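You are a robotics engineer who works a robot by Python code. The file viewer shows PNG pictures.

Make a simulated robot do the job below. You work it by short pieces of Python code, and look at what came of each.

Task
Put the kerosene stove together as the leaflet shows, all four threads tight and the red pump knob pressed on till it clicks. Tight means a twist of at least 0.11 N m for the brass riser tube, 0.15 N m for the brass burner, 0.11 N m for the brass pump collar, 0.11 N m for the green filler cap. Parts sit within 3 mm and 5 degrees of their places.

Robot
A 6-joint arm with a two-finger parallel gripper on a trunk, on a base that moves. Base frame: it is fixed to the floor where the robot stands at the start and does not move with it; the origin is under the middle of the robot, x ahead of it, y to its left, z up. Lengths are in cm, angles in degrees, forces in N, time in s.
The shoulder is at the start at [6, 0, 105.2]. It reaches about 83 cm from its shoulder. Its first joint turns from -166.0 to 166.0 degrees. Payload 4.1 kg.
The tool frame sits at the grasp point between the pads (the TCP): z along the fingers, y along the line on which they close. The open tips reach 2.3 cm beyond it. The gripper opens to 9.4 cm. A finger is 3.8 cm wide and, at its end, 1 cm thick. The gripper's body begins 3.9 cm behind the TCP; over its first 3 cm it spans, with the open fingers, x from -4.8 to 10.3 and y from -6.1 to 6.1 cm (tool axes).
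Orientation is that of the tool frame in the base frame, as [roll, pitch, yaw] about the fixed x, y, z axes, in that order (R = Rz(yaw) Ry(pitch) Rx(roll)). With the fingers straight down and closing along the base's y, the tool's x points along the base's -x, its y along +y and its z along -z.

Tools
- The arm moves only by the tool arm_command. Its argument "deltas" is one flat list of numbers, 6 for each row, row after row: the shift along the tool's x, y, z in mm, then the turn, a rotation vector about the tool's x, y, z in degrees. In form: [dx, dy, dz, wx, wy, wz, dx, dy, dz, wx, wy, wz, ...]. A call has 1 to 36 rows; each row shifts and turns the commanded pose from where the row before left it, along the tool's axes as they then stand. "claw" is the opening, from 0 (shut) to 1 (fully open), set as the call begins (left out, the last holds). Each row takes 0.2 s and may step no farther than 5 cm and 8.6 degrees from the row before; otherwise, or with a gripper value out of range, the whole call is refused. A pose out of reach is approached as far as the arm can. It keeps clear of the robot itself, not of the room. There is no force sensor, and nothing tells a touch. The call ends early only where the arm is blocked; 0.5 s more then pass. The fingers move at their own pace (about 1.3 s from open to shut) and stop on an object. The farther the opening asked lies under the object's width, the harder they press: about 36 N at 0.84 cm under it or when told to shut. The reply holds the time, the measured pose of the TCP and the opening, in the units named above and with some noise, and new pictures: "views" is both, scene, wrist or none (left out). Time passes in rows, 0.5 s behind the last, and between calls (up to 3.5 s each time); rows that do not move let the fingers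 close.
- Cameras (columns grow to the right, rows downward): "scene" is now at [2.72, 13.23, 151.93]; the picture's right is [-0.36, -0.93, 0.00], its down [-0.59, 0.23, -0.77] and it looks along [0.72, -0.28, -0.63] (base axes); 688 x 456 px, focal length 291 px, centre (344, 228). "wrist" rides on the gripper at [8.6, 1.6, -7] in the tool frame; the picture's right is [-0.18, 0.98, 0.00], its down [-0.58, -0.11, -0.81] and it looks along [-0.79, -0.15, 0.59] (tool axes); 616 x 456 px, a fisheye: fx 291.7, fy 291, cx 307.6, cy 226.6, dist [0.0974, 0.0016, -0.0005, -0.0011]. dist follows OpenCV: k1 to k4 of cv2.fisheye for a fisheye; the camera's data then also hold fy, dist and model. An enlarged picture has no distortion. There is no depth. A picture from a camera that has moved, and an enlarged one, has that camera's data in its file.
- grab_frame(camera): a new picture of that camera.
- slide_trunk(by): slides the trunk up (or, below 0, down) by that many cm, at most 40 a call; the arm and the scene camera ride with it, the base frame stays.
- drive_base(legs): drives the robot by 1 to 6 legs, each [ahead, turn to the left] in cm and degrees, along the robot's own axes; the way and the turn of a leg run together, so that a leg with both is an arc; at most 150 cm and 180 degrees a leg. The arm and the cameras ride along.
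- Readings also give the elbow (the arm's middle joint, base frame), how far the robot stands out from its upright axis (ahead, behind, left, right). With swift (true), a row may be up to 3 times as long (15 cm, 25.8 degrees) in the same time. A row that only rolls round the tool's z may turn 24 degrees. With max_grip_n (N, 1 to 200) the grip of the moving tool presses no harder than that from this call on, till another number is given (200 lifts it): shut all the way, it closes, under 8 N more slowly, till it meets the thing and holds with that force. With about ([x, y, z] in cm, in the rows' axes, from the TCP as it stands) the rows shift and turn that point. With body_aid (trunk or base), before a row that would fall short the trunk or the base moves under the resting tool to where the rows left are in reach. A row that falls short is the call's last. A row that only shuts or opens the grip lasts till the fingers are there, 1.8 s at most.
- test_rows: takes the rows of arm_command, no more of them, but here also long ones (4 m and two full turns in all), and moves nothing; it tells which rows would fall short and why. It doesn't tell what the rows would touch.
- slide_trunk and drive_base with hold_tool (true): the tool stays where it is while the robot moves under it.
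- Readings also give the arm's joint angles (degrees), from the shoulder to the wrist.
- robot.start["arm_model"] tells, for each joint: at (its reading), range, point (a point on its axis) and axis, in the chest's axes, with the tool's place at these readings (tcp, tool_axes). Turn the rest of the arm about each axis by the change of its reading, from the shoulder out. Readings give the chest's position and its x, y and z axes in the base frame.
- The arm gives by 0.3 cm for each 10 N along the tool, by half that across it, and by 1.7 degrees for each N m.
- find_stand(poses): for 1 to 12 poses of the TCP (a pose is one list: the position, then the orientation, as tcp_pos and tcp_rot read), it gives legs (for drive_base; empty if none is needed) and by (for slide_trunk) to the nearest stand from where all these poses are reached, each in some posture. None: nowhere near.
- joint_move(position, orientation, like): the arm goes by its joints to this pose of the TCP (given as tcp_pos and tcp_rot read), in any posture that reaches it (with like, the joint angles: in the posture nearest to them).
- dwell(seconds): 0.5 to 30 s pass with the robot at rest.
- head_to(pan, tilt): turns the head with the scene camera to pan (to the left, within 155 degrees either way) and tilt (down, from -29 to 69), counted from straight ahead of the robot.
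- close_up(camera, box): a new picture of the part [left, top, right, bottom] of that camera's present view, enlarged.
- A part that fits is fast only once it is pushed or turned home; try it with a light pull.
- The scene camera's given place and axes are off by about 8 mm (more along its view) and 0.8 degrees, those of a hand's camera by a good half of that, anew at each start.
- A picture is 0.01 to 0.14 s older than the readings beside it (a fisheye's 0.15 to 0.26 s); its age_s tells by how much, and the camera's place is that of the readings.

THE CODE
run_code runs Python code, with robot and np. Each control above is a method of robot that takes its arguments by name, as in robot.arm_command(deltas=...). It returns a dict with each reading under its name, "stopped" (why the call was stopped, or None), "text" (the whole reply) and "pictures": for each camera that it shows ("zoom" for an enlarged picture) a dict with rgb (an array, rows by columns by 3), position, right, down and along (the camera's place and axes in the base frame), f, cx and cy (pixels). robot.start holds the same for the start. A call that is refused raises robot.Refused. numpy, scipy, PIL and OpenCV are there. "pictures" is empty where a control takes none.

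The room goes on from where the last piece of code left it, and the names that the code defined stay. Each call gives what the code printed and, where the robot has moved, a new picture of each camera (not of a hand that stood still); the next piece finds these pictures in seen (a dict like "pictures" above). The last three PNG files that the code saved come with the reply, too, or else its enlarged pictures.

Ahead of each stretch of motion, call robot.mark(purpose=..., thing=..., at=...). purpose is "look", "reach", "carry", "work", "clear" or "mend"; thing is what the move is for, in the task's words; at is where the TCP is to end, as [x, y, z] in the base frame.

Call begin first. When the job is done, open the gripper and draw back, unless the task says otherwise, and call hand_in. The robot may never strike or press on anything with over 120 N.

Request:
begin()

```text
The code runs in /workdir/runs/start0.
time_s: 0.0
tcp_pos: [15.93, -35.82, 109.05]
tcp_rot: [180.0, -0.1, -179.9]
opening: 9.41
joint angles: [74.5, 2.0, 0.0, 110.6, 0.0, 67.3, -74.5]
elbow: [7.51, -4.65, 136.28]
trunk travel left (down, up): [-48.2, 10.8]
robot x, y, heading: [0.02, 0.21, -0.0]
stands out: [25.5, 25.5, 27.0, 41.9]
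chest position: [-0.0, 0.06, 105.25]
chest axes: [[1.0, 0.0, 0.0], [0.0, 1.0, 0.0], [0.0, 0.0, 1.0]]
head pan, tilt: [-21.3, 39.3]
at 0 s; pictures: scene, wrist
```

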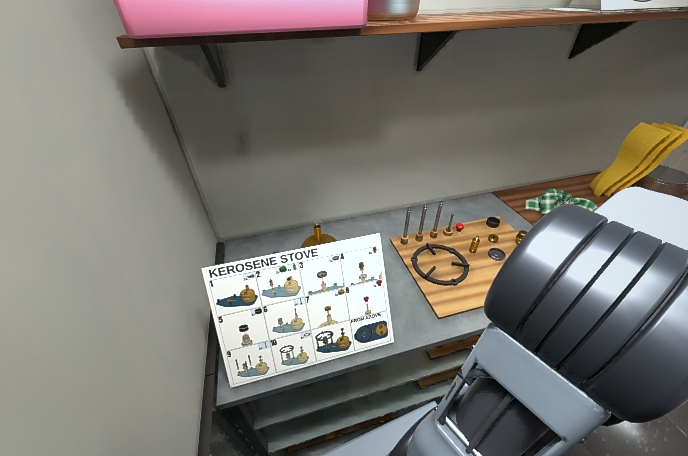

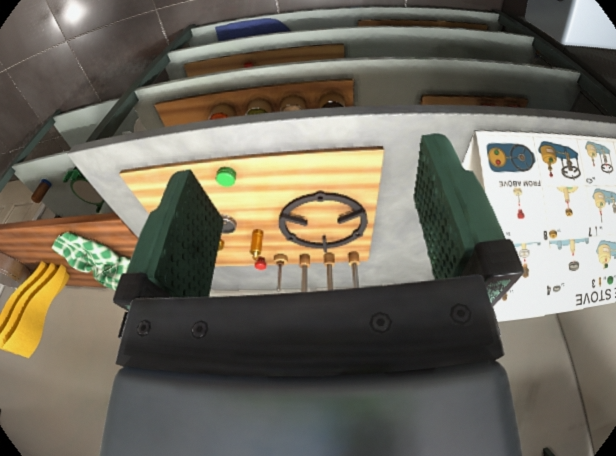

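```python
print(robot.start.keys())
print(robot.start['arm_model'])
print({k:{kk:vv for kk,vv in v.items() if kk!='rgb'} for k,v in robot.start['pictures'].items()})
r=robot.close_up(camera='scene',box=[195,225,405,395])
print(r['text'],r['pictures']['zoom']['rgb'].shape)
r=robot.close_up(camera='scene',box=[380,190,550,325])
```

```text
dict_keys(['stopped', 'text', 'time_s', 'tcp_pos', 'tcp_rot', 'opening', 'joint angles', 'elbow', 'trunk travel left (down, up)', 'robot x, y, heading', 'stands out', 'chest position', 'chest axes', 'head pan, tilt', 'pictures', 'arm_model'])
{'at': [74.48, 2.03, 0.0, 110.64, -0.01, 67.34, -74.48], 'range': [[-164.0, 164.0], [-84.0, 118.0], [0.0, 0.0], [2.0, 147.0], [-164.0, 164.0], [-115.0, 115.0], [-172.0, 172.0]], 'point': [[6.0, 0.0, -16.08], [6.0, 0.0, 0.01], [6.09, -0.32, 9.37], [7.27, -4.55, 31.08], [10.3, -15.48, 30.27], [15.96, -35.85, 21.44], [15.96, -35.85, 14.44]], 'axis': [[0.0, 0.0, -1.0], [0.9636, 0.2675, 0.0], [0.0, 0.0, 0.0], [0.9636, 0.2675, 0.0], [0.2469, -0.8892, -0.3853], [0.9635, 0.2676, -0.0002], [-0.0002, 0.0001, -1.0]], 'slides': [False, False, False, False, False, False, False], 'tcp': [15.95, -35.85, 3.74], 'tool_axes': [[-1.0, 0.0001, 0.0002], [0.0001, 1.0, 0.0001], [-0.0002, 0.0001, -1.0]]}
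{'scene': {'position': array([  2.72,  13.23, 151.93]), 'right': array([-0.3636, -0.9316,  0.    ]), 'down': array([-0.5895,  0.2301, -0.7743]), 'along': array([ 0.7213, -0.2815, -0.6328]), 'f': 291.0, 'cx': 344.0, 'cy': 228.0, 'age_s': 0.069}, 'wrist': {'position': array([  7.45, -34.07, 115.74]), 'right': array([1.846e-01, 9.828e-01, 3.000e-04]), 'down': array([ 0.5814, -0.1094,  0.8062]), 'along': array([ 0.7924, -0.1486, -0.5916]), 'f': 291.7, 'cx': 307.6, 'cy': 226.6, 'fy': 291.0, 'dist': array([ 0.0974,  0.0016, -0.0005, -0.0011]), 'model': 'fisheye', 'age_s': 0.228}}
2.68 times; it has an f, cx and cy of its own (456, 688, 3)
at 0 s; pictures: 002_zoom.png, 003_zoom.png
```

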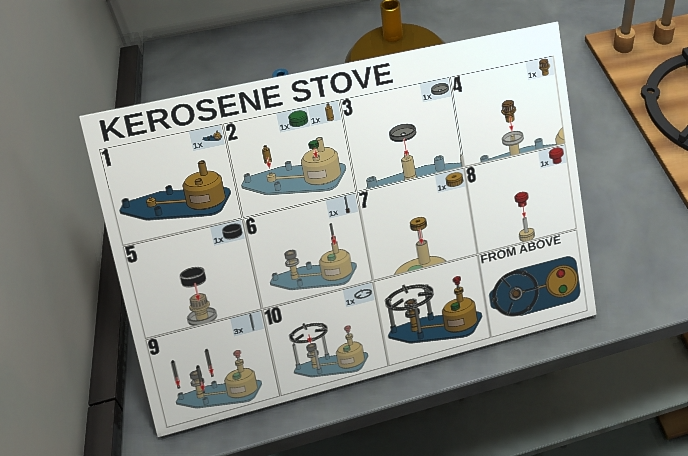

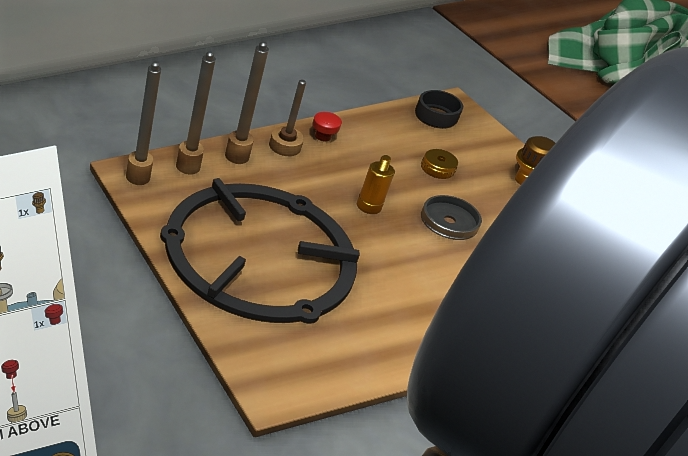

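```python
from PIL import Image
import cv2
def save(img,name): Image.fromarray(img).save(name)
r=robot.close_up(camera='scene',box=[205,255,310,325])
r=robot.close_up(camera='scene',box=[290,240,395,310])
r=robot.close_up(camera='scene',box=[212,310,317,385])
```

```text
at 0 s; pictures: 004_zoom.png, 005_zoom.png, 006_zoom.png
```

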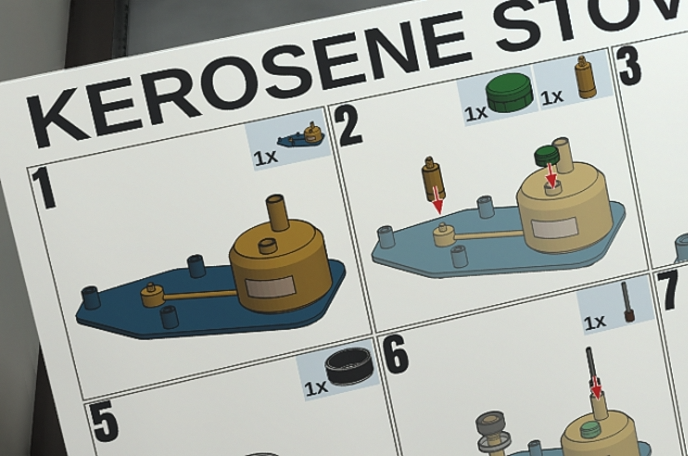

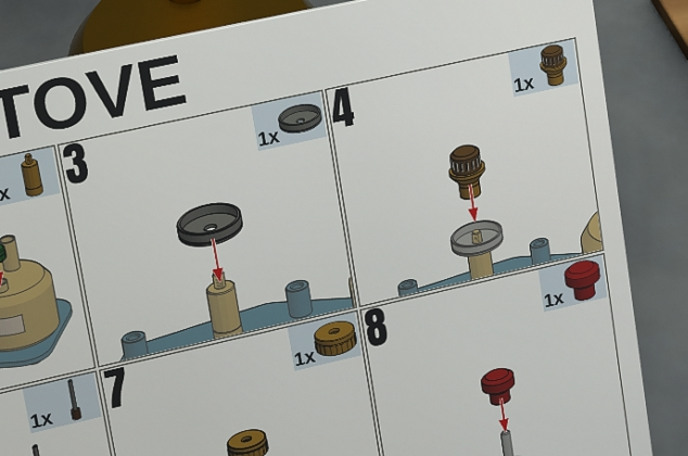

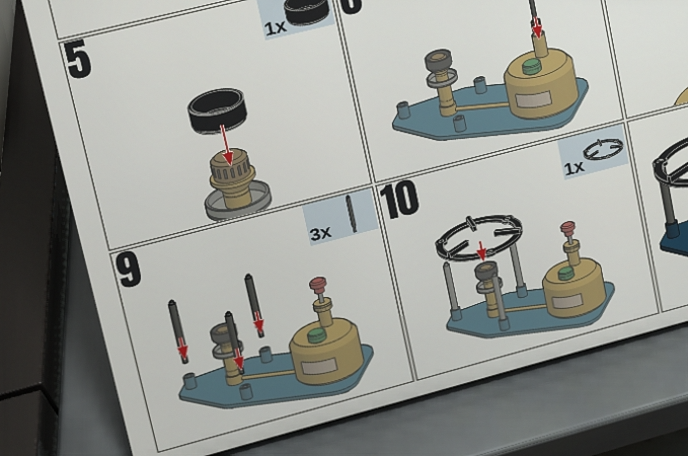

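```python
r=robot.close_up(camera='scene',box=[295,290,400,360])
r=robot.close_up(camera='wrist',box=[200,140,400,300])
r=robot.close_up(camera='wrist',box=[470,120,615,320])
```

```text
at 0 s; pictures: 007_zoom.png, 008_zoom.png, 009_zoom.png
```

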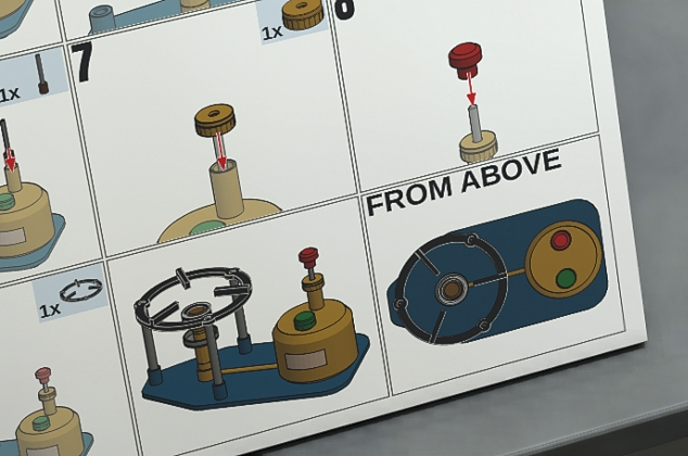

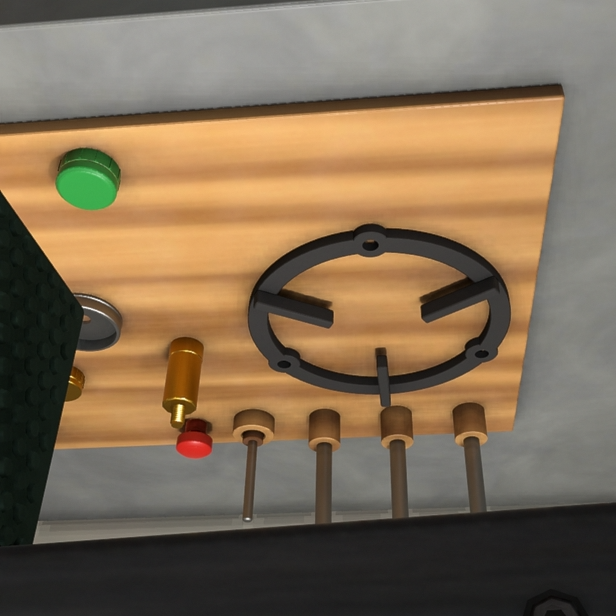

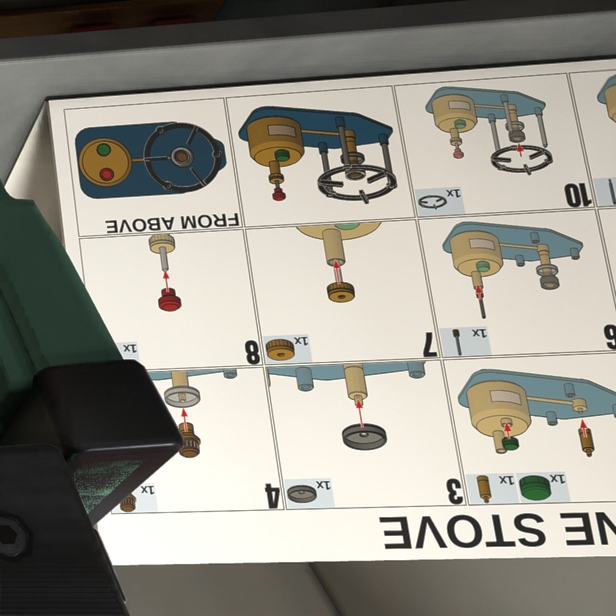

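```python
from scipy.spatial.transform import Rotation as Rot
np.set_printoptions(precision=2,suppress=True,linewidth=150)
def ray(c,u,v):
    if c.get('model')=='fisheye':
        K=np.array([[c['f'],0,c['cx']],[0,c['fy'],c['cy']],[0,0,1.]])
        x,y=cv2.fisheye.undistortPoints(np.array([[[u,v]]],float),K,np.array(c['dist'],float))[0,0]
    else:
        x,y=(u-c['cx'])/c['f'],(v-c['cy'])/c.get('fy',c['f'])
    d=np.array(c['along'])+x*np.array(c['right'])+y*np.array(c['down'])
    return np.array(c['position'],float),d/np.linalg.norm(d)
def onz(c,u,v,z):
    p,d=ray(c,u,v); return p+d*(z-p[2])/d[2]
def tri(*rs):
    A=np.zeros((3,3));b=np.zeros(3)
    for p,d in rs:
        M=np.eye(3)-np.outer(d,d);A+=M;b+=M@p
    x=np.linalg.solve(A,b)
    return x,[round(float(np.linalg.norm(np.cross(x-p,d))),2) for p,d in rs]
def proj(c,P):
    P=np.atleast_2d(np.array(P,float))-np.array(c['position'])
    X=np.c_[P@c['right'],P@c['down'],P@c['along']]
    if c.get('model')=='fisheye':
        r=np.hypot(X[:,0],X[:,1]);th=np.arctan2(r,X[:,2]);k=c['dist']
        td=th*(1+k[0]*th**2+k[1]*th**4+k[2]*th**6+k[3]*th**8)
        return np.c_[c['cx']+c['f']*td*X[:,0]/r,c['cy']+c['fy']*td*X[:,1]/r]
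    return np.c_[c['cx']+c['f']*X[:,0]/X[:,2],c['cy']+c.get('fy',c['f'])*X[:,1]/X[:,2]]
def zoom(cam,box): return robot.close_up(camera=cam,box=[float(b) for b in box])['pictures']['zoom']
S0=robot.start['pictures']['scene'];W0=robot.start['pictures']['wrist']
zs=zoom('scene',[380,190,550,325]); zw=zoom('wrist',[200,140,400,300]); zl=zoom('scene',[195,225,405,395]); zwl=zoom('wrist',[470,120,615,320])
for n,a,b in [('board near left',(254,432),(563,97)),('board far left',(91,163),(514,431)),('knob top',(327,119),(194,446)),('riser top',(385,157),(178,423)),('rod top',(303,81),(247,519)),('ring hole near',(309,308),(371,245)),('ring hole left',(173,232),(482,353)),('ring hole r',(301,202),(284,364))]:
    print(n,*tri(ray(zs,*a),ray(zw,*b)))
print('leaf br',*tri(ray(zl,596,314),ray(zwl,49,100)))
print({k:v for k,v in zw.items() if k!='rgb'})
```

```text
board near left [ 36.51 -27.97  81.61] [0.19, 0.19]
board far left [ 70.59 -31.08  81.59] [0.56, 0.56]
knob top [ 65.09 -56.66  83.8 ] [1.05, 1.05]
riser top [ 54.26 -53.75  88.06] [0.96, 0.96]
rod top [ 65.47 -51.98  90.1 ] [0.95, 0.95]
ring hole near [ 44.39 -38.95  83.12] [0.59, 0.59]
ring hole left [ 57.69 -33.16  82.39] [0.6, 0.6]
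ring hole r [ 56.25 -47.05  82.72] [0.78, 0.78]
leaf br [ 35.07 -13.38  80.82] [0.14, 0.14]
{'position': array([  7.45, -34.07, 115.74]), 'right': array([0.18, 0.98, 0.  ]), 'down': array([ 0.58, -0.11,  0.81]), 'along': array([ 0.79, -0.15, -0.59]), 'f': 854.3, 'cx': 332.7, 'cy': 329.0, 'age_s': 0.228}
at 0 s; pictures: 011_zoom.png, 012_zoom.png, 013_zoom.png
```

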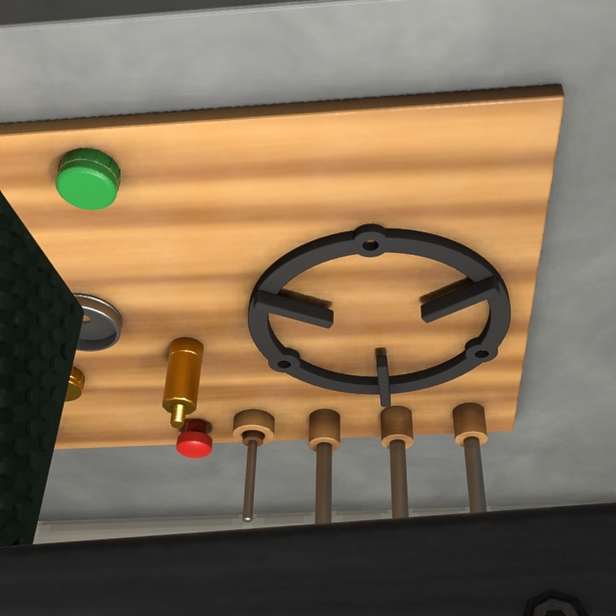

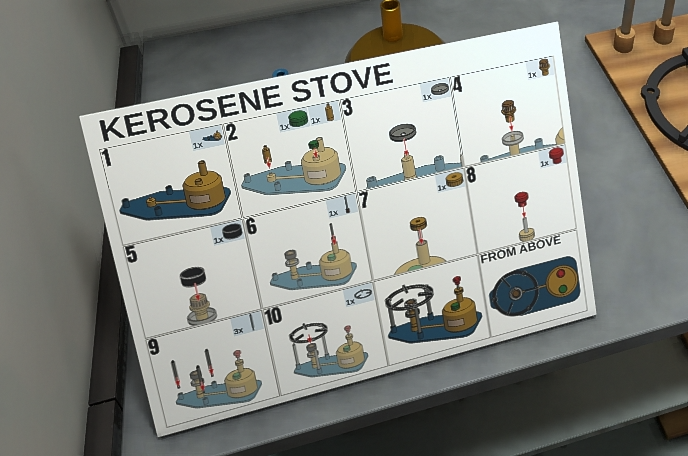

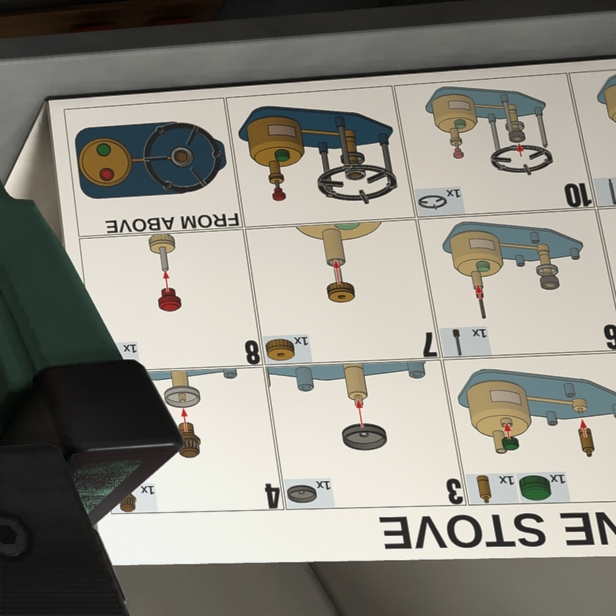

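```python
P=[]
for n,a,b in [('a',(452,79),(270,509)),('b',(464,167),(265,367)),('c',(477,247),(244,227)),('d',(490,334),(227,98)),('e',(342,99),(466,503)),('f',(358,190),(447,360)),('g',(384,358),(395,86)),('h',(583,308),(65,110))]:
    x,e=tri(ray(zl,*a),ray(zwl,*b));print(n,x,e);P.append(x)
P=np.array(P);c=P.mean(0);n=np.linalg.svd(P-c)[2][2];print(n)
for uv in [(80,117),(557,22),(596,314),(158,436)]:
    p,d=ray(zl,*uv);print(p+d*((c-p)@n)/(d@n))
for nme,uv in [('tbl front L',(216,405)),('tbl front',(480,335)),('back L',(219,239)),('back R',(490,194))]:
    print(nme,onz(S0,*uv,80.8))
print('tank',onz(zl,392,5,95),onz(zl,395,48,89))
for z in (130,135,140,145): print(z,onz(S0,118,38,z),onz(S0,687,11,z),onz(S0,222,87,z-10))
print(ray(S0,222,87),ray(S0,200,45),ray(S0,418,71),ray(S0,570,58))
```

```text
a [ 50.04  -4.25 102.36] [0.06, 0.06]
b [45.31 -3.56 95.55] [0.19, 0.19]
c [41.2  -3.27 88.35] [0.49, 0.49]
d [36.65 -2.86 81.3 ] [0.19, 0.19]
e [ 50.64   5.78 102.67] [0.27, 0.27]
f [46.15  6.16 95.73] [0.22, 0.22]
g [38.06  7.15 81.  ] [0.34, 0.34]
h [ 35.85 -12.35  81.15] [0.21, 0.21]
[-0.85  0.08  0.52]
[ 54.22  26.24 105.23]
[ 50.53 -14.8  105.54]
[ 35.37 -13.57  80.48]
[39.2  27.25 80.46]
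tbl front L [36.4  30.52 80.8 ]
tbl front [ 28.66 -35.79  80.8 ]
back L [94.6  26.91 80.8 ]
back R [ 82.43 -88.52  80.8 ]
tank [71.07 -4.74 95.  ] [70.31 -4.53 89.  ]
130 [242.04  63.52 130.  ] [ 292.6  -600.78  130.  ] [146.41  12.93 120.  ]
135 [187.47  52.05 135.  ] [ 226.51 -460.79  135.  ] [123.91  12.98 125.  ]
140 [132.91  40.59 140.  ] [ 160.42 -320.79  140.  ] [101.41  13.02 130.  ]
145 [ 78.35  29.12 145.  ] [  94.32 -180.8   145.  ] [ 78.91  13.07 135.  ]
(array([  2.72,  13.23, 151.93]), array([ 0.98, -0.  , -0.22])) (array([  2.72,  13.23, 151.93]), array([ 0.99,  0.03, -0.11])) (array([  2.72,  13.23, 151.93]), array([ 0.81, -0.55, -0.18])) (array([  2.72,  13.23, 151.93]), array([ 0.56, -0.82, -0.13]))
at 0 s; pictures: none, as the robot has not moved
```

```python
robot.mark(purpose='look',thing='floor and bench front',at=[15.9,-35.8,109.0])
r=robot.head_to(pan=0,tilt=69);print(r['text'])
S1=r['pictures']['scene']
z=zoom('wrist',[420,100,520,220])
```

```text
time_s: 1.3
tcp_pos: [15.92, -35.82, 109.05]
tcp_rot: [180.0, -0.1, -179.9]
opening: 9.41
joint angles: [74.5, 2.0, 0.0, 110.6, 0.0, 67.3, -74.5]
elbow: [7.51, -4.65, 136.28]
trunk travel left (down, up): [-48.2, 10.8]
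robot x, y, heading: [0.02, 0.21, -0.0]
stands out: [25.5, 25.5, 27.6, 41.9]
chest position: [-0.0, 0.06, 105.25]
chest axes: [[1.0, 0.0, 0.0], [0.0, 1.0, 0.0], [0.0, 0.0, 1.0]]
head pan, tilt: [0.0, 68.7]
at 1 s; pictures: scene, wrist, 015_zoom.png
```

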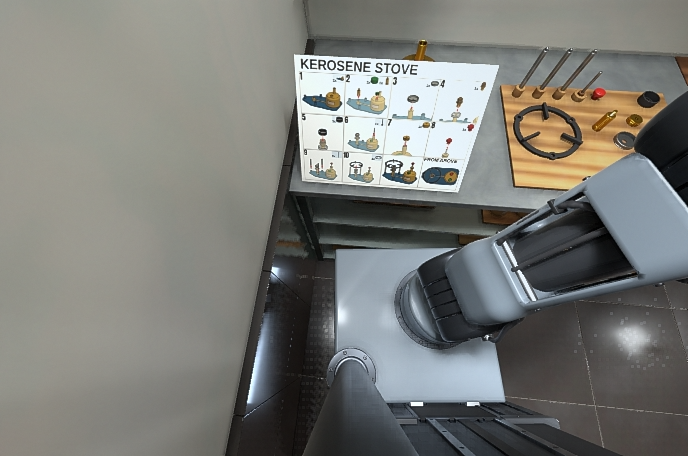

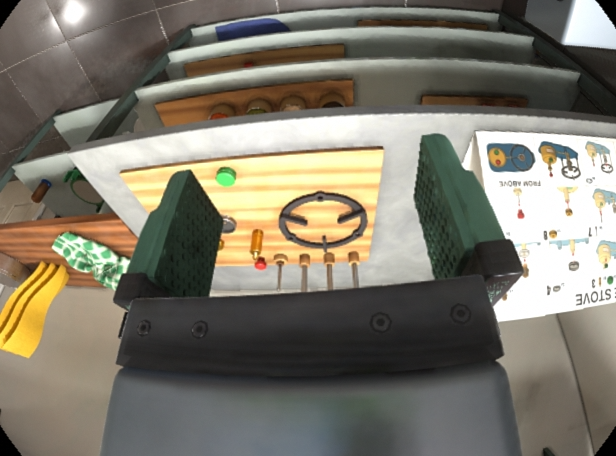

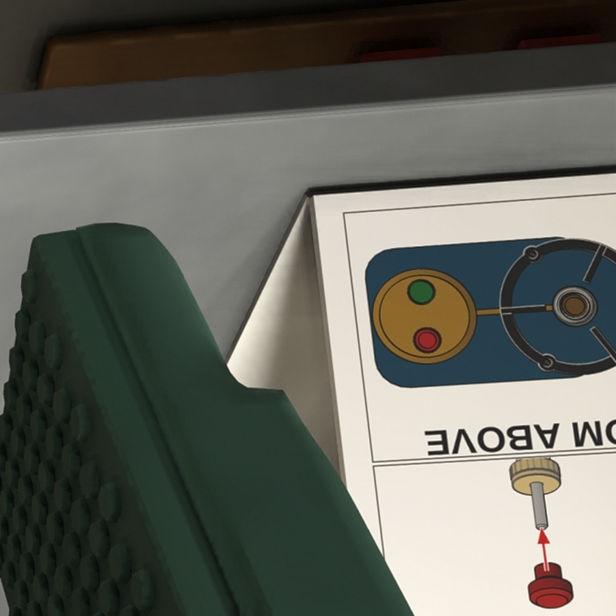

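```python
z1=zoom('scene',[230,180,530,456])
im=np.clip((z1['rgb']/255.)**0.5*255,0,255).astype('uint8');save(im,'a.png')
print({k:v for k,v in S1.items() if k!='rgb'})
TH=np.radians(5.25)
def uv(P):
    P=np.array(P,float);return np.array([P[0]*np.cos(TH)-P[1]*np.sin(TH),P[0]*np.sin(TH)+P[1]*np.cos(TH)]+list(P[2:]))
def xy(P):
    P=np.array(P,float);return np.array([P[0]*np.cos(TH)+P[1]*np.sin(TH),-P[0]*np.sin(TH)+P[1]*np.cos(TH)]+list(P[2:]))
for n,p in [('fl',(289,192)),('f',(400,200)),('f',(530,209)),('bl',(311,40)),('b',(670,54))]: print(n,uv(onz(S1,*p,80.6)))
for p in [(336,249),(460,249),(505,402)]: print(onz(S1,*p,86))
z2=zoom('scene',[490,30,688,200])
save(z2['rgb'],'b.png')
```

```text
{'position': array([ -0.02,  16.64, 147.91]), 'right': array([ 0., -1.,  0.]), 'down': array([-0.93, -0.  , -0.36]), 'along': array([ 0.36,  0.  , -0.93]), 'f': 291.0, 'cx': 344.0, 'cy': 228.0, 'age_s': 0.078}
fl [33.36 34.21 80.6 ]
f [33.7   5.31 80.6 ]
f [ 34.19 -27.73  80.6 ]
bl [90.4  36.08 80.6 ]
b [ 94.65 -80.62  80.6 ]
[19.16 18.43 86.  ]
[19.18 -9.12 86.  ]
[-10.4  -13.18  86.  ]
at 1 s; pictures: a.png, b.png
```

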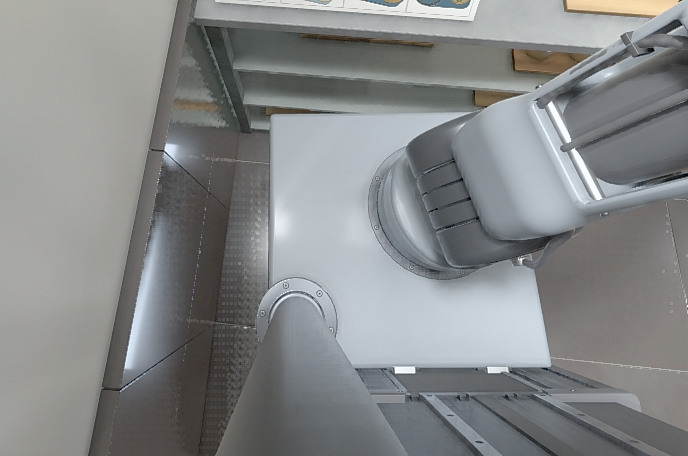

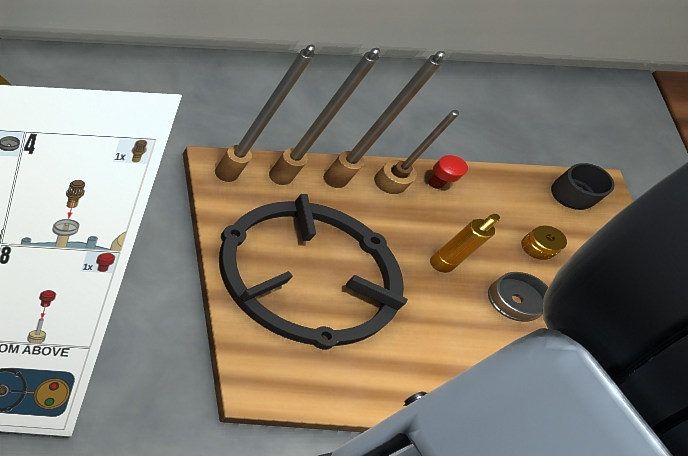

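```python
z1=zoom('scene',[270,240,400,400])
im=np.clip((z1['rgb']/255.)**0.5*300,0,255).astype('uint8');save(im,'a.png')
z1=zoom('scene',[450,300,688,456])
im=np.clip((z1['rgb']/255.)**0.5*255,0,255).astype('uint8');save(im,'b.png')
print(robot.find_stand(poses=[[68,12,90,180,0,180],[54,-54,88,180,0,180]])['text'])
print(robot.find_stand(poses=[[68,12,90,180,0,180],[70,-5,95,180,0,180]])['text'])
print(robot.find_stand(poses=[[70,-5,95,180,0,180],[52,-70,85,180,0,180]])['text'])
```

```text
legs: None
by: None
legs: [[0.0, 45.0], [10.61, 0.0], [0.0, -45.0]]
by: 0.0
legs: None
by: None
at 1 s; pictures: scene, wrist, a.png, b.png
```

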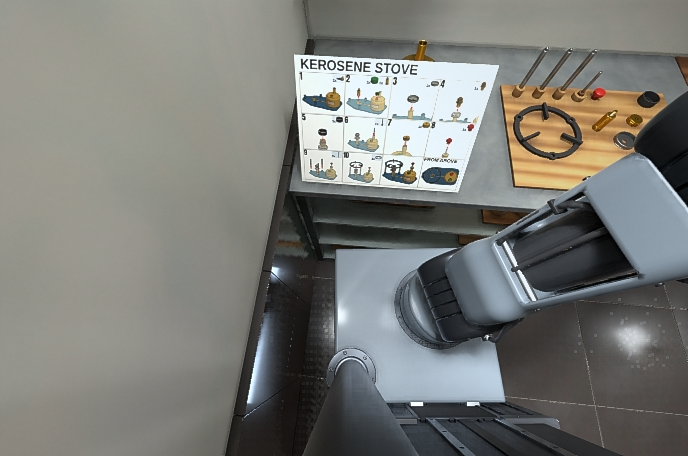

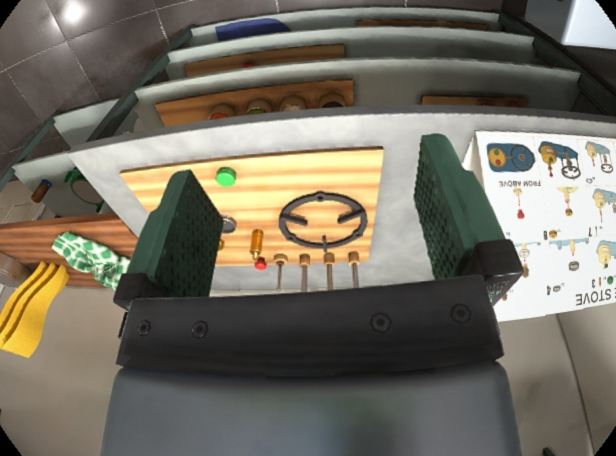

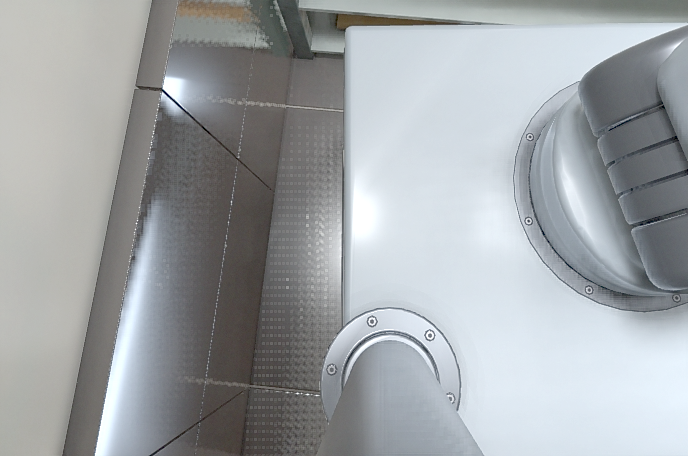

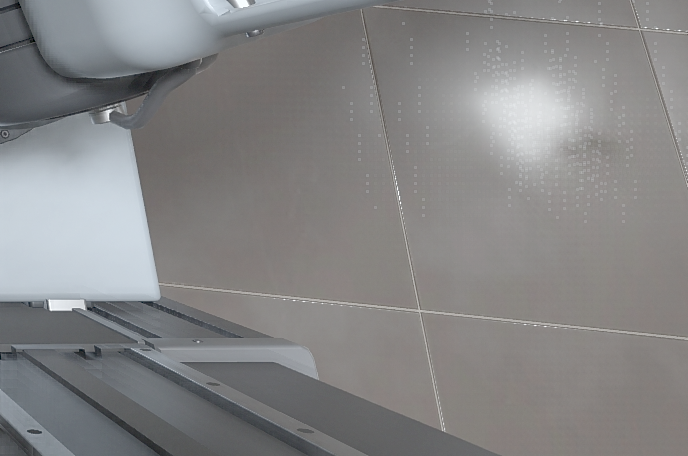

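```python
zb=81.5
for n,a,b,c in [('flame',(582,195),(438,116),None),('collar',(544,248),(439,169),(68,380)),('cup',(518,302),(450,222),(92,317)),('riser',(441,264),(370,206),(186,348)),('knob',(442,183),(325,135),(196,425)),('rod',(394,185),(286,147),(253,419)),('leg1',(228,174),(138,177),(469,410)),('leg2',(283,177),(189,166),(396,414)),('leg3',(338,180),(238,156),(324,416)),('burner',None,(528,180),None),('cap',None,None,(90,168))]:
    print(n,*[uv(onz(cam,*p,zb))[:2] if p else None for cam,p in ((z2,a),(zs,b),(zw,c))])
print('leg tops',[uv(tri(ray(z2,*a),ray(zs,*b))[0]) for a,b in [((310,48),(156,65)),((375,51),(210,55)),((441,54),(264,45))]])
print('table leg',uv(onz(S1,318,258,0)),uv(onz(S1,335,258,0)))
print('socket',uv(onz(zl,280,73,84)))
zt=zoom('scene',[380,25,460,75])
print(uv(tri(ray(S1,423,42),ray(S0,317.5,225.5))[0]))
AM=robot.start['arm_model']
def fk(q,full=False):
    T=np.eye(4);Ts=[]
    for i in range(7):
        if i!=2:
            a=np.array(AM['axis'][i]);a=a/np.linalg.norm(a);p=np.array(AM['point'][i])
            M=np.eye(4);M[:3,:3]=Rot.from_rotvec(a*np.radians(q[i]-AM['at'][i])).as_matrix();M[:3,3]=p-M[:3,:3]@p
            T=T@M
        Ts.append(T.copy())
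    E=np.eye(4);E[:3,:3]=np.array(AM['tool_axes']).T;E[:3,3]=AM['tcp']
    if full: return T@E,[ (Ts[i]@np.r_[AM['point'][i],1])[:3] for i in range(7)]
    return T@E
for q4 in (2,5,10,15,20,30,40):
    T,p=fk([0,60,0,q4,0,0,0],True);print(q4,np.linalg.norm(p[5]-p[1]),p[3],p[4],p[5],T[:3,3])
```

```text
flame [ 72.   -66.68] [ 70.47 -66.6 ] None
collar [ 64.13 -60.57] [ 62.64 -60.68] [ 61.48 -57.64]
cup [ 56.71 -56.02] [ 55.45 -56.43] [ 54.14 -53.41]
riser [ 60.96 -49.19] [ 59.72 -50.05] [ 58.26 -48.03]
knob [ 72.34 -51.76] [ 71.07 -52.16] [ 68.88 -49.72]
rod [ 71.56 -46.41] [ 70.44 -46.82] [ 68.38 -45.02]
leg1 [ 71.48 -28.35] [ 70.44 -28.95] [ 68.6  -28.06]
leg2 [ 71.6  -34.38] [ 70.54 -35.02] [ 68.67 -33.73]
leg3 [ 71.72 -40.38] [ 70.55 -40.95] [ 68.44 -39.38]
burner None [ 58.52 -68.62] None
cap None None [ 41.16 -49.26]
leg tops [array([ 66.18, -25.38,  99.89]), array([ 65.49, -30.35, 100.49]), array([ 64.79, -35.29, 101.1 ])]
table leg [37.92 33.91  0.  ] [38.74 25.03  0.  ]
socket [75.34 15.79 84.  ]
[71.67  2.38 95.46]
2 65.02411263736367 [34.85  0.   12.48] [42.66 -0.   20.74] [62.89  0.   31.5 ] [78.52  0.   39.8 ]
5 65.16187635713335 [34.85  0.   12.48] [43.08 -0.   20.32] [63.85  0.   30.01] [79.89  0.   37.48]
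10 65.292349860453 [34.85  0.   12.48] [43.73 -0.   19.58] [65.26  0.   27.41] [81.9   0.   33.46]
15 65.29871186540257 [34.85  0.   12.48] [44.32 -0.   18.77] [66.45  0.   24.7 ] [83.55  0.   29.28]
20 65.1809502099825 [34.85  0.   12.48] [44.83 -0.   17.92] [67.39  0.   21.9 ] [84.83  0.   24.97]
30 64.57419329014022 [34.85  0.   12.48] [45.62 -0.   16.11] [68.54  0.   16.11] [86.24  0.   16.1 ]
40 63.47671717070938 [34.85  0.   12.48] [46.09 -0.   14.18] [68.65  0.   10.2 ] [86.08  0.    7.12]
at 1 s; pictures: 025_zoom.png
```

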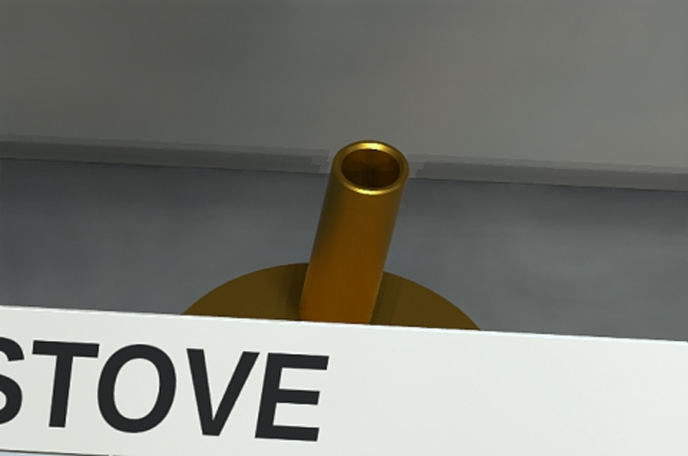

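```python
z1=zoom('scene',[270,170,400,270])
save(np.clip((z1['rgb']/255.)**0.5*280,0,255).astype('uint8'),'a.png')
z3=zoom('wrist',[60,0,260,180])
save(np.clip((z3['rgb']/255.)**0.6*280,0,255).astype('uint8'),'b.png')
save(cv2.resize(np.clip((S0['rgb'][300:456,190:500]/255.)**0.5*280,0,255).astype('uint8'),None,fx=3,fy=3,interpolation=cv2.INTER_CUBIC),'c.png')
```

```text
at 1 s; pictures: a.png, b.png, c.png
```

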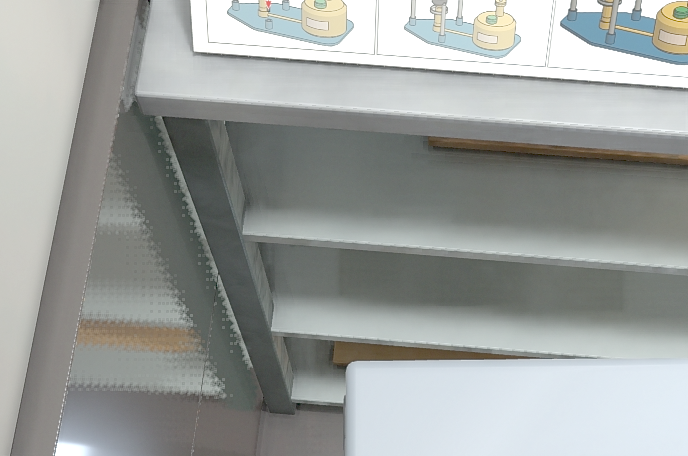

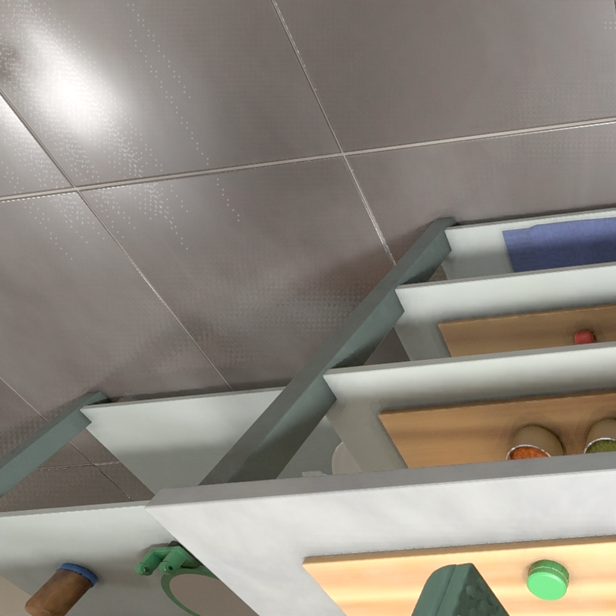

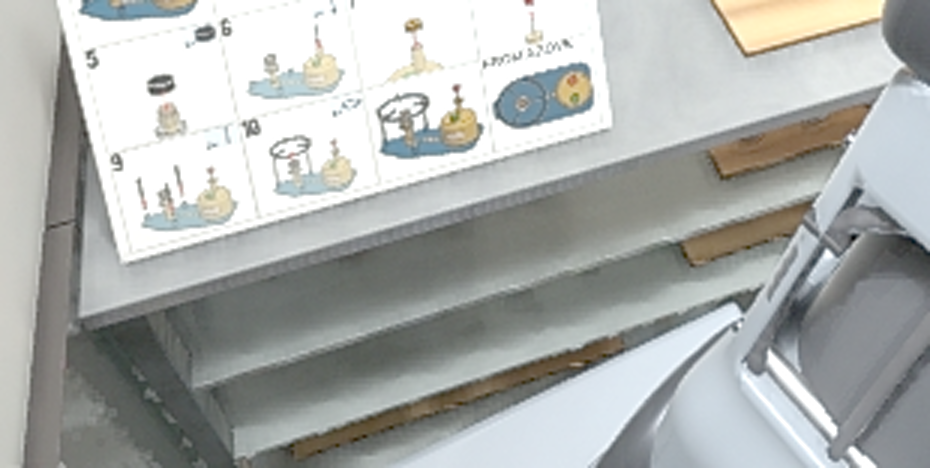

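```python
print('foot L',uv(onz(z1,267,413,0)),uv(onz(z1,293,415,0)))
print('top edge',uv(onz(z1,136,96,80.6)),uv(onz(z1,687,137,80.6)))
print('foot R',uv(onz(z3,440,217,0)),uv(onz(z3,453,218,0)),'next',uv(onz(z3,100,392,0)))
print('top edge R',uv(onz(z3,147,507,80.6)),uv(onz(z3,615,469,80.6)))
print('skirt',uv(onz(z1,258,455,0)), 'wainscot top',[uv(onz(z1,54,455,z)) for z in (80,100,110,120)],[uv(onz(z1,10,455,z)) for z in (80,100,110,120)])
for z in (80,90,100,110,120): print(z,uv(onz(S1,310,40,z)),uv(onz(S1,228,455,z)),uv(onz(S1,243,455,z)),uv(onz(S0,216,242,z)),uv(onz(S0,222,242,z)))
```

```text
foot L [36.56 33.67  0.  ] [36.6  30.68  0.  ]
top edge [33.65 34.15 80.6 ] [33.93  2.69 80.6 ]
foot R [ 35.87 -79.93   0.  ] [ 36.19 -77.86   0.  ] next [  56.81 -163.08    0.  ]
top edge R [ 32.73 -77.41  80.6 ] [ 32.89 -41.94  80.6 ]
skirt [31.6  34.08  0.  ] wainscot top [array([12.7 , 35.18, 80.  ]), array([  8.5,  29.7, 100. ]), array([  6.41,  26.96, 110.  ]), array([  4.31,  24.22, 120.  ])] [array([12.49, 37.45, 80.  ]), array([  8.36,  31.3 , 100.  ]), array([  6.29,  28.23, 110.  ]), array([  4.22,  25.15, 120.  ])]
80 [91.18 36.59 80.  ] [-23.77  36.88  80.  ] [-23.51  34.01  80.  ] [91.3 36.7 80. ] [90.69 34.57 80.  ]
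90 [77.53 33.64 90.  ] [-20.5   33.89  90.  ] [-20.27  31.44  90.  ] [78.82 33.46 90.  ] [78.29 31.63 90.  ]
100 [ 63.88  30.69 100.  ] [-17.23  30.9  100.  ] [-17.04  28.87 100.  ] [ 66.33  30.23 100.  ] [ 65.89  28.69 100.  ]
110 [ 50.22  27.74 110.  ] [-13.95  27.91 110.  ] [-13.8   26.31 110.  ] [ 53.85  26.99 110.  ] [ 53.49  25.75 110.  ]
120 [ 36.57  24.8  120.  ] [-10.68  24.92 120.  ] [-10.57  23.74 120.  ] [ 41.36  23.75 120.  ] [ 41.09  22.81 120.  ]
at 1 s; pictures: none, as the robot has not moved
```

```python
robot.mark(purpose='reach',thing='parts on the board',at=[15.9,-35.8,119.7])
r=robot.slide_trunk(by=10.7);print(r['text'])
robot.mark(purpose='look',thing='floor behind the robot',at=[15.9,-35.8,119.7])
r=robot.head_to(pan=-130,tilt=52);S2=r['pictures']['scene']
W1=robot.grab_frame(camera='wrist');print(W1['text']);W1=W1['pictures']['wrist']
```

```text
time_s: 3.2
tcp_pos: [15.93, -35.75, 119.59]
tcp_rot: [180.0, -0.1, -179.9]
opening: 9.41
joint angles: [74.5, 2.1, 0.0, 110.7, 0.0, 67.3, -74.5]
elbow: [7.2, -4.53, 147.01]
trunk travel left (down, up): [-58.9, 0.1]
robot x, y, heading: [0.02, 0.21, -0.0]
stands out: [25.5, 25.5, 27.6, 42.0]
chest position: [0.03, -0.1, 115.88]
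chest axes: [[1.0, 0.0, 0.0], [0.0, 1.0, -0.0001], [0.0, 0.0001, 1.0]]
head pan, tilt: [0.0, 68.7]
taken
at 6 s; pictures: scene, wrist
```

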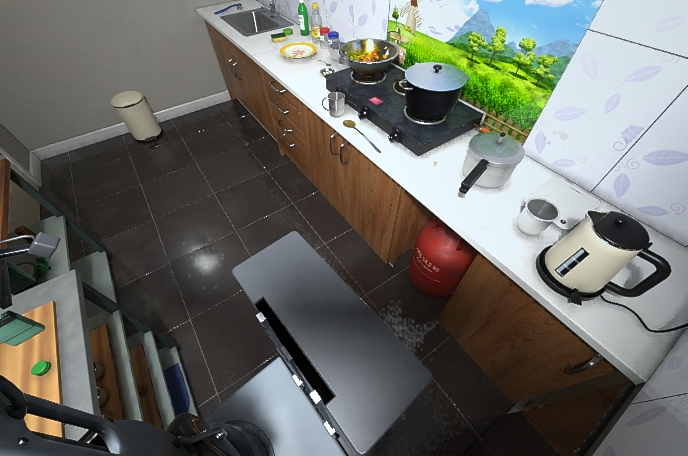

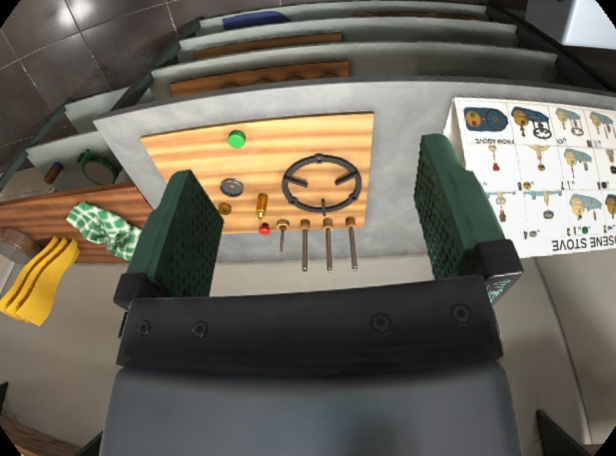

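```python
print('counter foot',[uv(onz(S2,*p,0)) for p in [(232,99),(392,265),(439,325),(300,168)]])
print('counter edge',[uv(onz(S2,*p,88)) for p in [(197,9),(400,185),(636,383)]])
for z in (115,120,125,130): print('column',z,[onz(S2,*p,z)[:2] for p in [(233,270),(297,231),(432,378),(361,455)]])
def sim(legs,x0=(0,0,5.25),hw=21,verbose=True):
    u,v,h=x0;out=[]
    for a,t in legs:
        mx=-99;mn=99;mv=-99;gv=-99
        for i in range(100):
            h+=t/200;u+=a/100*np.cos(np.radians(h));v+=a/100*np.sin(np.radians(h));h+=t/200
            c,s=np.cos(np.radians(h)),np.sin(np.radians(h))
            for px,py in [(25.5,hw),(25.5,-hw),(-25.5,hw),(-25.5,-hw)]:
                mx=max(mx,u+c*px-s*py);mn=min(mn,u+c*px-s*py);mv=max(mv,v+s*px+c*py)
            gv=max(gv,v+s*22+c*-42,v+s*22+c*-30)
        print([a,t],'-> u %.1f v %.1f h %.1f  maxu %.1f minu %.1f maxv %.1f grip v %.1f'%(u,v,h,mx,mn,mv,gv))
sim([[-18,130],[-7,0],[-10,-25],[-18,-12],[-10,-14],[36,6]])
```

```text
counter foot [array([ -85.49, -306.75,    0.  ]), array([-91.91, -51.82,   0.  ]), array([-88.17,  -7.51,   0.  ]), array([ -90.02, -167.13,    0.  ])]
counter edge [array([ -73.87, -277.96,   88.  ]), array([-72.25, -41.97,  88.  ]), array([-73.13,  36.1 ,  88.  ])]
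column 115 [array([-12.89, -22.43]), array([-26.65, -22.35]), array([-26.41,  11.79]), array([-12.91,  11.7 ])]
column 120 [array([-12.71, -18.84]), array([-24.96, -18.77]), array([-24.75,  11.63]), array([-12.73,  11.56])]
column 125 [array([-12.53, -15.24]), array([-23.28, -15.18]), array([-23.09,  11.48]), array([-12.55,  11.41])]
column 130 [array([-12.35, -11.65]), array([-21.59, -11.6 ]), array([-21.43,  11.33]), array([-12.37,  11.27])]
[-18, 130] -> u -4.9 v -13.5 h 135.3  maxu 29.4 minu -37.8 maxv 30.7 grip v 31.8
[-7, 0] -> u 0.1 v -18.5 h 135.3  maxu 33.0 minu -37.7 maxv 19.3 grip v 31.7
[-10, -25] -> u 5.5 v -26.8 h 110.3  maxu 34.8 minu -32.7 maxv 14.3 grip v 26.7
[-18, -12] -> u 9.9 v -44.2 h 98.3  maxu 34.8 minu -23.0 maxv 4.2 grip v 8.1
[-10, -14] -> u 10.1 v -54.2 h 84.3  maxu 34.3 minu -14.5 maxv -16.1 grip v -16.6
[36, 6] -> u 11.8 v -18.3 h 90.3  maxu 33.7 minu -13.3 maxv 7.3 grip v 3.9
at 6 s; pictures: none, as the robot has not moved
```

```python
sim([[-22,130],[-7,0],[-8,-21]])
robot.mark(purpose='reach',thing='parts on the board',at=[40,-25,119.7])
r=robot.drive_base(legs=[[-22,130],[-7,0],[-8,-21]]);print(r['text'])
def base_uv(r):
    b=r['robot x, y, heading'];c=r['chest position'];a=r['chest axes'][0]
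    return uv(b[:2]),b[2]+5.25,uv(c[:2]),np.degrees(np.arctan2(a[1],a[0]))+5.25
print(base_uv(r))
r=robot.head_to(pan=-92,tilt=55);S3=r['pictures']['scene'];W2=robot.grab_frame(camera='wrist')['pictures']['wrist']
```

```text
[-22, 130] -> u -5.9 v -16.5 h 135.3  maxu 28.8 minu -39.0 maxv 30.2 grip v 28.8
[-7, 0] -> u -1.0 v -21.5 h 135.3  maxu 31.9 minu -38.8 maxv 16.3 grip v 28.7
[-8, -21] -> u 3.6 v -28.0 h 114.3  maxu 33.5 minu -33.8 maxv 11.4 grip v 23.7
time_s: 15.9
tcp_pos: [22.43, 7.66, 119.62]
tcp_rot: [179.9, -0.1, -58.8]
opening: 9.41
joint angles: [74.4, 2.0, 0.0, 110.7, 0.0, 67.3, -74.4]
elbow: [0.24, -16.3, 146.93]
trunk travel left (down, up): [-58.9, 0.1]
robot x, y, heading: [0.18, -24.63, 121.1]
stands out: [26.1, 26.2, 26.8, 41.9]
chest position: [0.05, -24.55, 115.89]
chest axes: [[-0.5191, 0.8547, 0.0], [-0.8547, -0.5191, 0.0], [0.0, 0.0, 1.0]]
head pan, tilt: [-130.1, 52.0]
stopped in leg 3: the robot was blocked (the scanner: something stands in the base's way); the commanded pose is now the measured one
(array([  2.43, -24.51]), 126.35, array([  2.3 , -24.44]), np.float64(126.52230254387875))
at 17 s; pictures: scene, wrist
```

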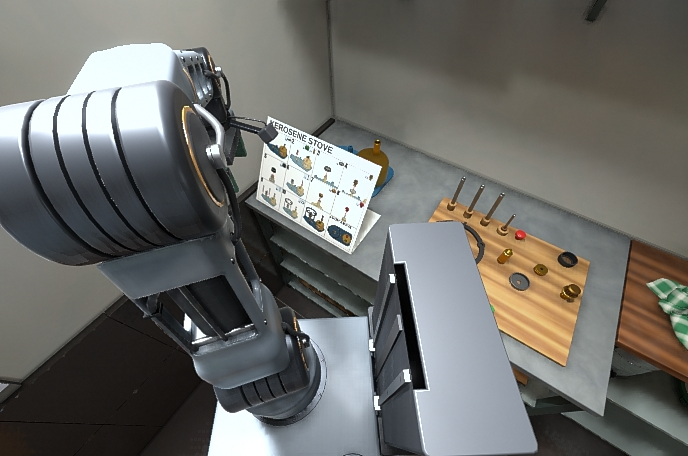

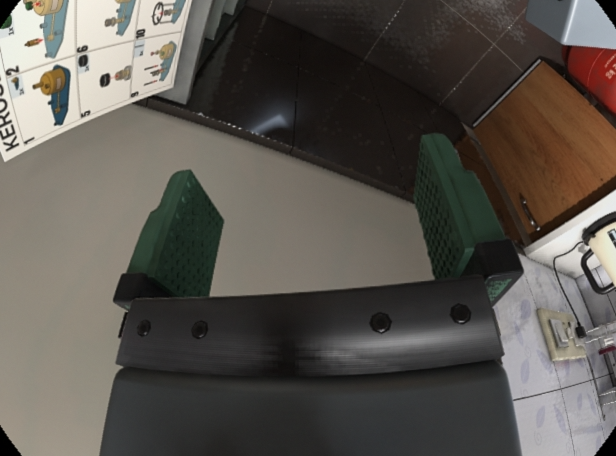

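```python
zA=zoom('scene',[330,125,430,215])
zB=zoom('scene',[480,205,600,315])
zC=zoom('scene',[425,165,545,265])
print({k:v for k,v in S3.items() if k!='rgb'})
```

```text
{'position': array([ -4.21, -34.62, 160.24]), 'right': array([ 0.49, -0.87,  0.  ]), 'down': array([-0.72, -0.4 , -0.57]), 'along': array([ 0.5 ,  0.28, -0.82]), 'f': 291.0, 'cx': 344.0, 'cy': 228.0, 'age_s': 0.077}
at 17 s; pictures: 036_zoom.png, 037_zoom.png, 038_zoom.png
```

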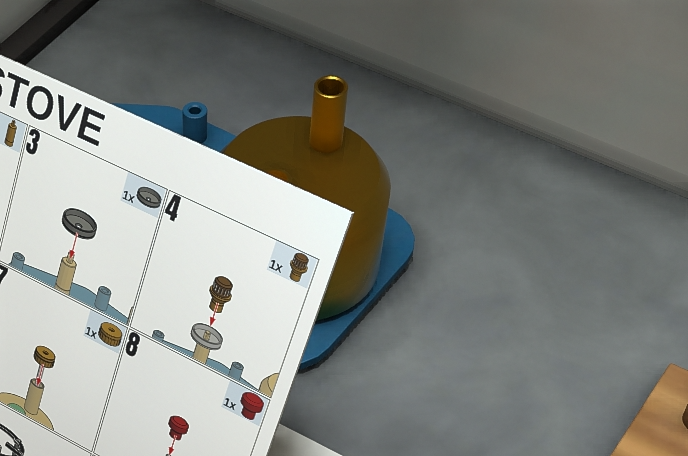

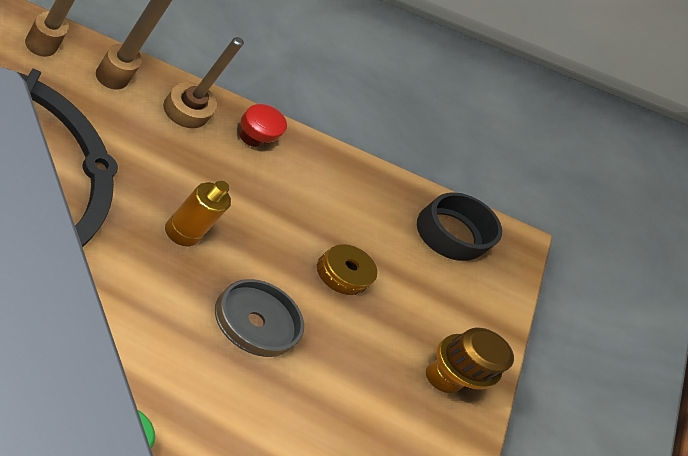

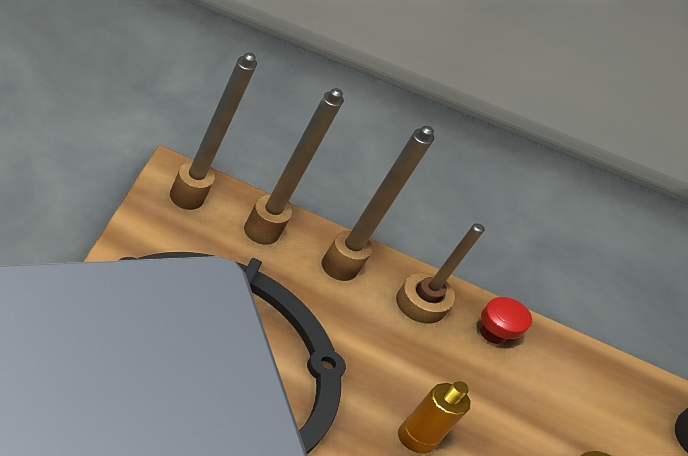

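```python
print('pump top',*tri(ray(zA,331,85),ray(zt,371,167),ray(zl,391,4)),uv(tri(ray(zA,331,85),ray(zt,371,167),ray(zl,391,4))[0]))
print('socket',uv(tri(ray(zA,194,108),ray(zl,280,74))[0]))
L=[[-3.5,-17],[-13,-9.5],[-18,-6]]
sim(L,x0=(2.35,-24.5,126.4))
robot.mark(purpose='reach',thing='parts on the board',at=[47,-40,119.7])
r=robot.drive_base(legs=L);print(r['text']);print(base_uv(r));S4=r['pictures']['scene']
```

```text
pump top [73.13 -4.6  94.19] [0.4, 0.48, 0.72] [73.24  2.11 94.19]
socket [77.22 15.9  82.89]
[-3.5, -17] -> u 4.0 v -27.6 h 109.4  maxu 34.4 minu -29.6 maxv 8.5 grip v 18.0
[-13, -9.5] -> u 7.3 v -40.1 h 99.9  maxu 32.7 minu -24.2 maxv 3.3 grip v 6.9
[-18, -6] -> u 9.4 v -58.0 h 93.9  maxu 32.5 minu -17.8 maxv -11.6 grip v -11.5
time_s: 25.1
tcp_pos: [40.1, -39.94, 119.56]
tcp_rot: [180.0, 0.0, -89.6]
opening: 9.41
joint angles: [74.4, 2.0, 0.0, 110.7, 0.0, 67.3, -74.4]
elbow: [9.07, -48.59, 147.11]
trunk travel left (down, up): [-58.9, 0.1]
robot x, y, heading: [4.54, -56.43, 90.5]
stands out: [25.6, 25.9, 26.8, 41.9]
chest position: [4.48, -56.14, 115.99]
chest axes: [[-0.0062, 1.0, 0.0], [-1.0, -0.0062, 0.0], [0.0, 0.0, 1.0]]
head pan, tilt: [-92.1, 55.1]
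stopped in leg 3: the robot was blocked (the scanner: something stands in the base's way); the commanded pose is now the measured one
(array([  9.68, -55.78]), 95.75, array([  9.6 , -55.49]), np.float64(95.60522928135659))
at 25 s; pictures: scene, wrist
```

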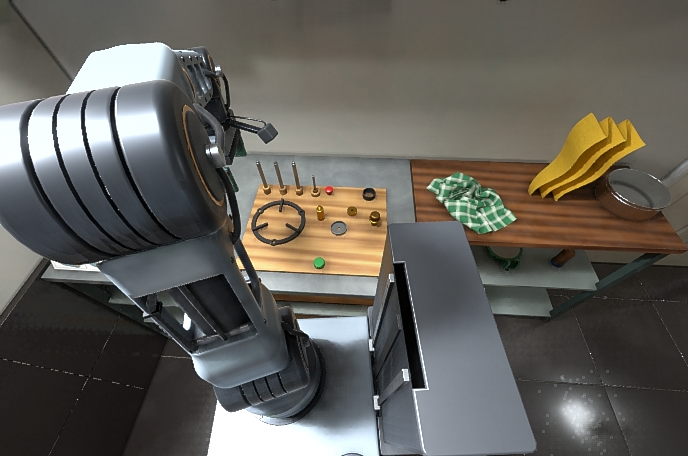

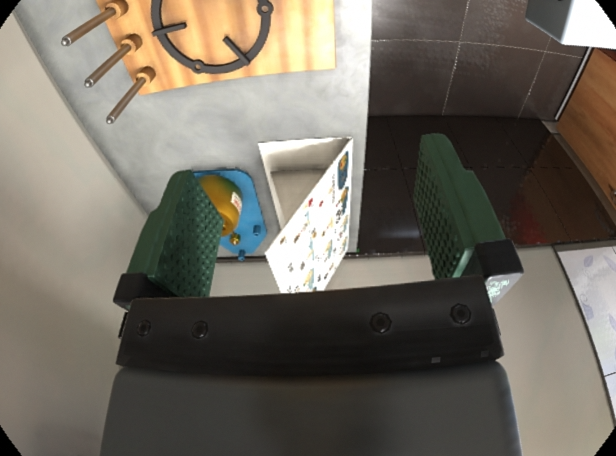

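```python
W3=robot.grab_frame(camera='wrist')['pictures']['wrist']
def pose_of(r):
    T=np.eye(4);T[:3,:3]=Rot.from_euler('xyz',r['tcp_rot'],degrees=True).as_matrix();T[:3,3]=r['tcp_pos'];return T
def camT(c):
    T=np.eye(4);T[:3,:3]=np.c_[c['right'],c['down'],c['along']];T[:3,3]=c['position'];return T
print(np.linalg.inv(pose_of(r))@camT(W3)); print(np.linalg.inv(pose_of(robot.start))@camT(W0))
zD=zoom('wrist',[185,160,295,270])
zE=zoom('wrist',[50,0,290,130])
zF=zoom('scene',[300,175,395,275])
print(robot.close_up(camera='wrist',box=[0,0,100,100]).keys()) if 0 else None
```

```text
[[-0.18 -0.58 -0.79  8.54]
 [ 0.98 -0.11 -0.15  1.45]
 [ 0.   -0.81  0.59 -7.02]
 [ 0.    0.    0.    1.  ]]
[[-0.19 -0.58 -0.79  8.49]
 [ 0.98 -0.11 -0.15  1.76]
 [-0.   -0.81  0.59 -6.68]
 [ 0.    0.    0.    1.  ]]
at 25 s; pictures: 042_zoom.png, 043_zoom.png, 044_zoom.png
```

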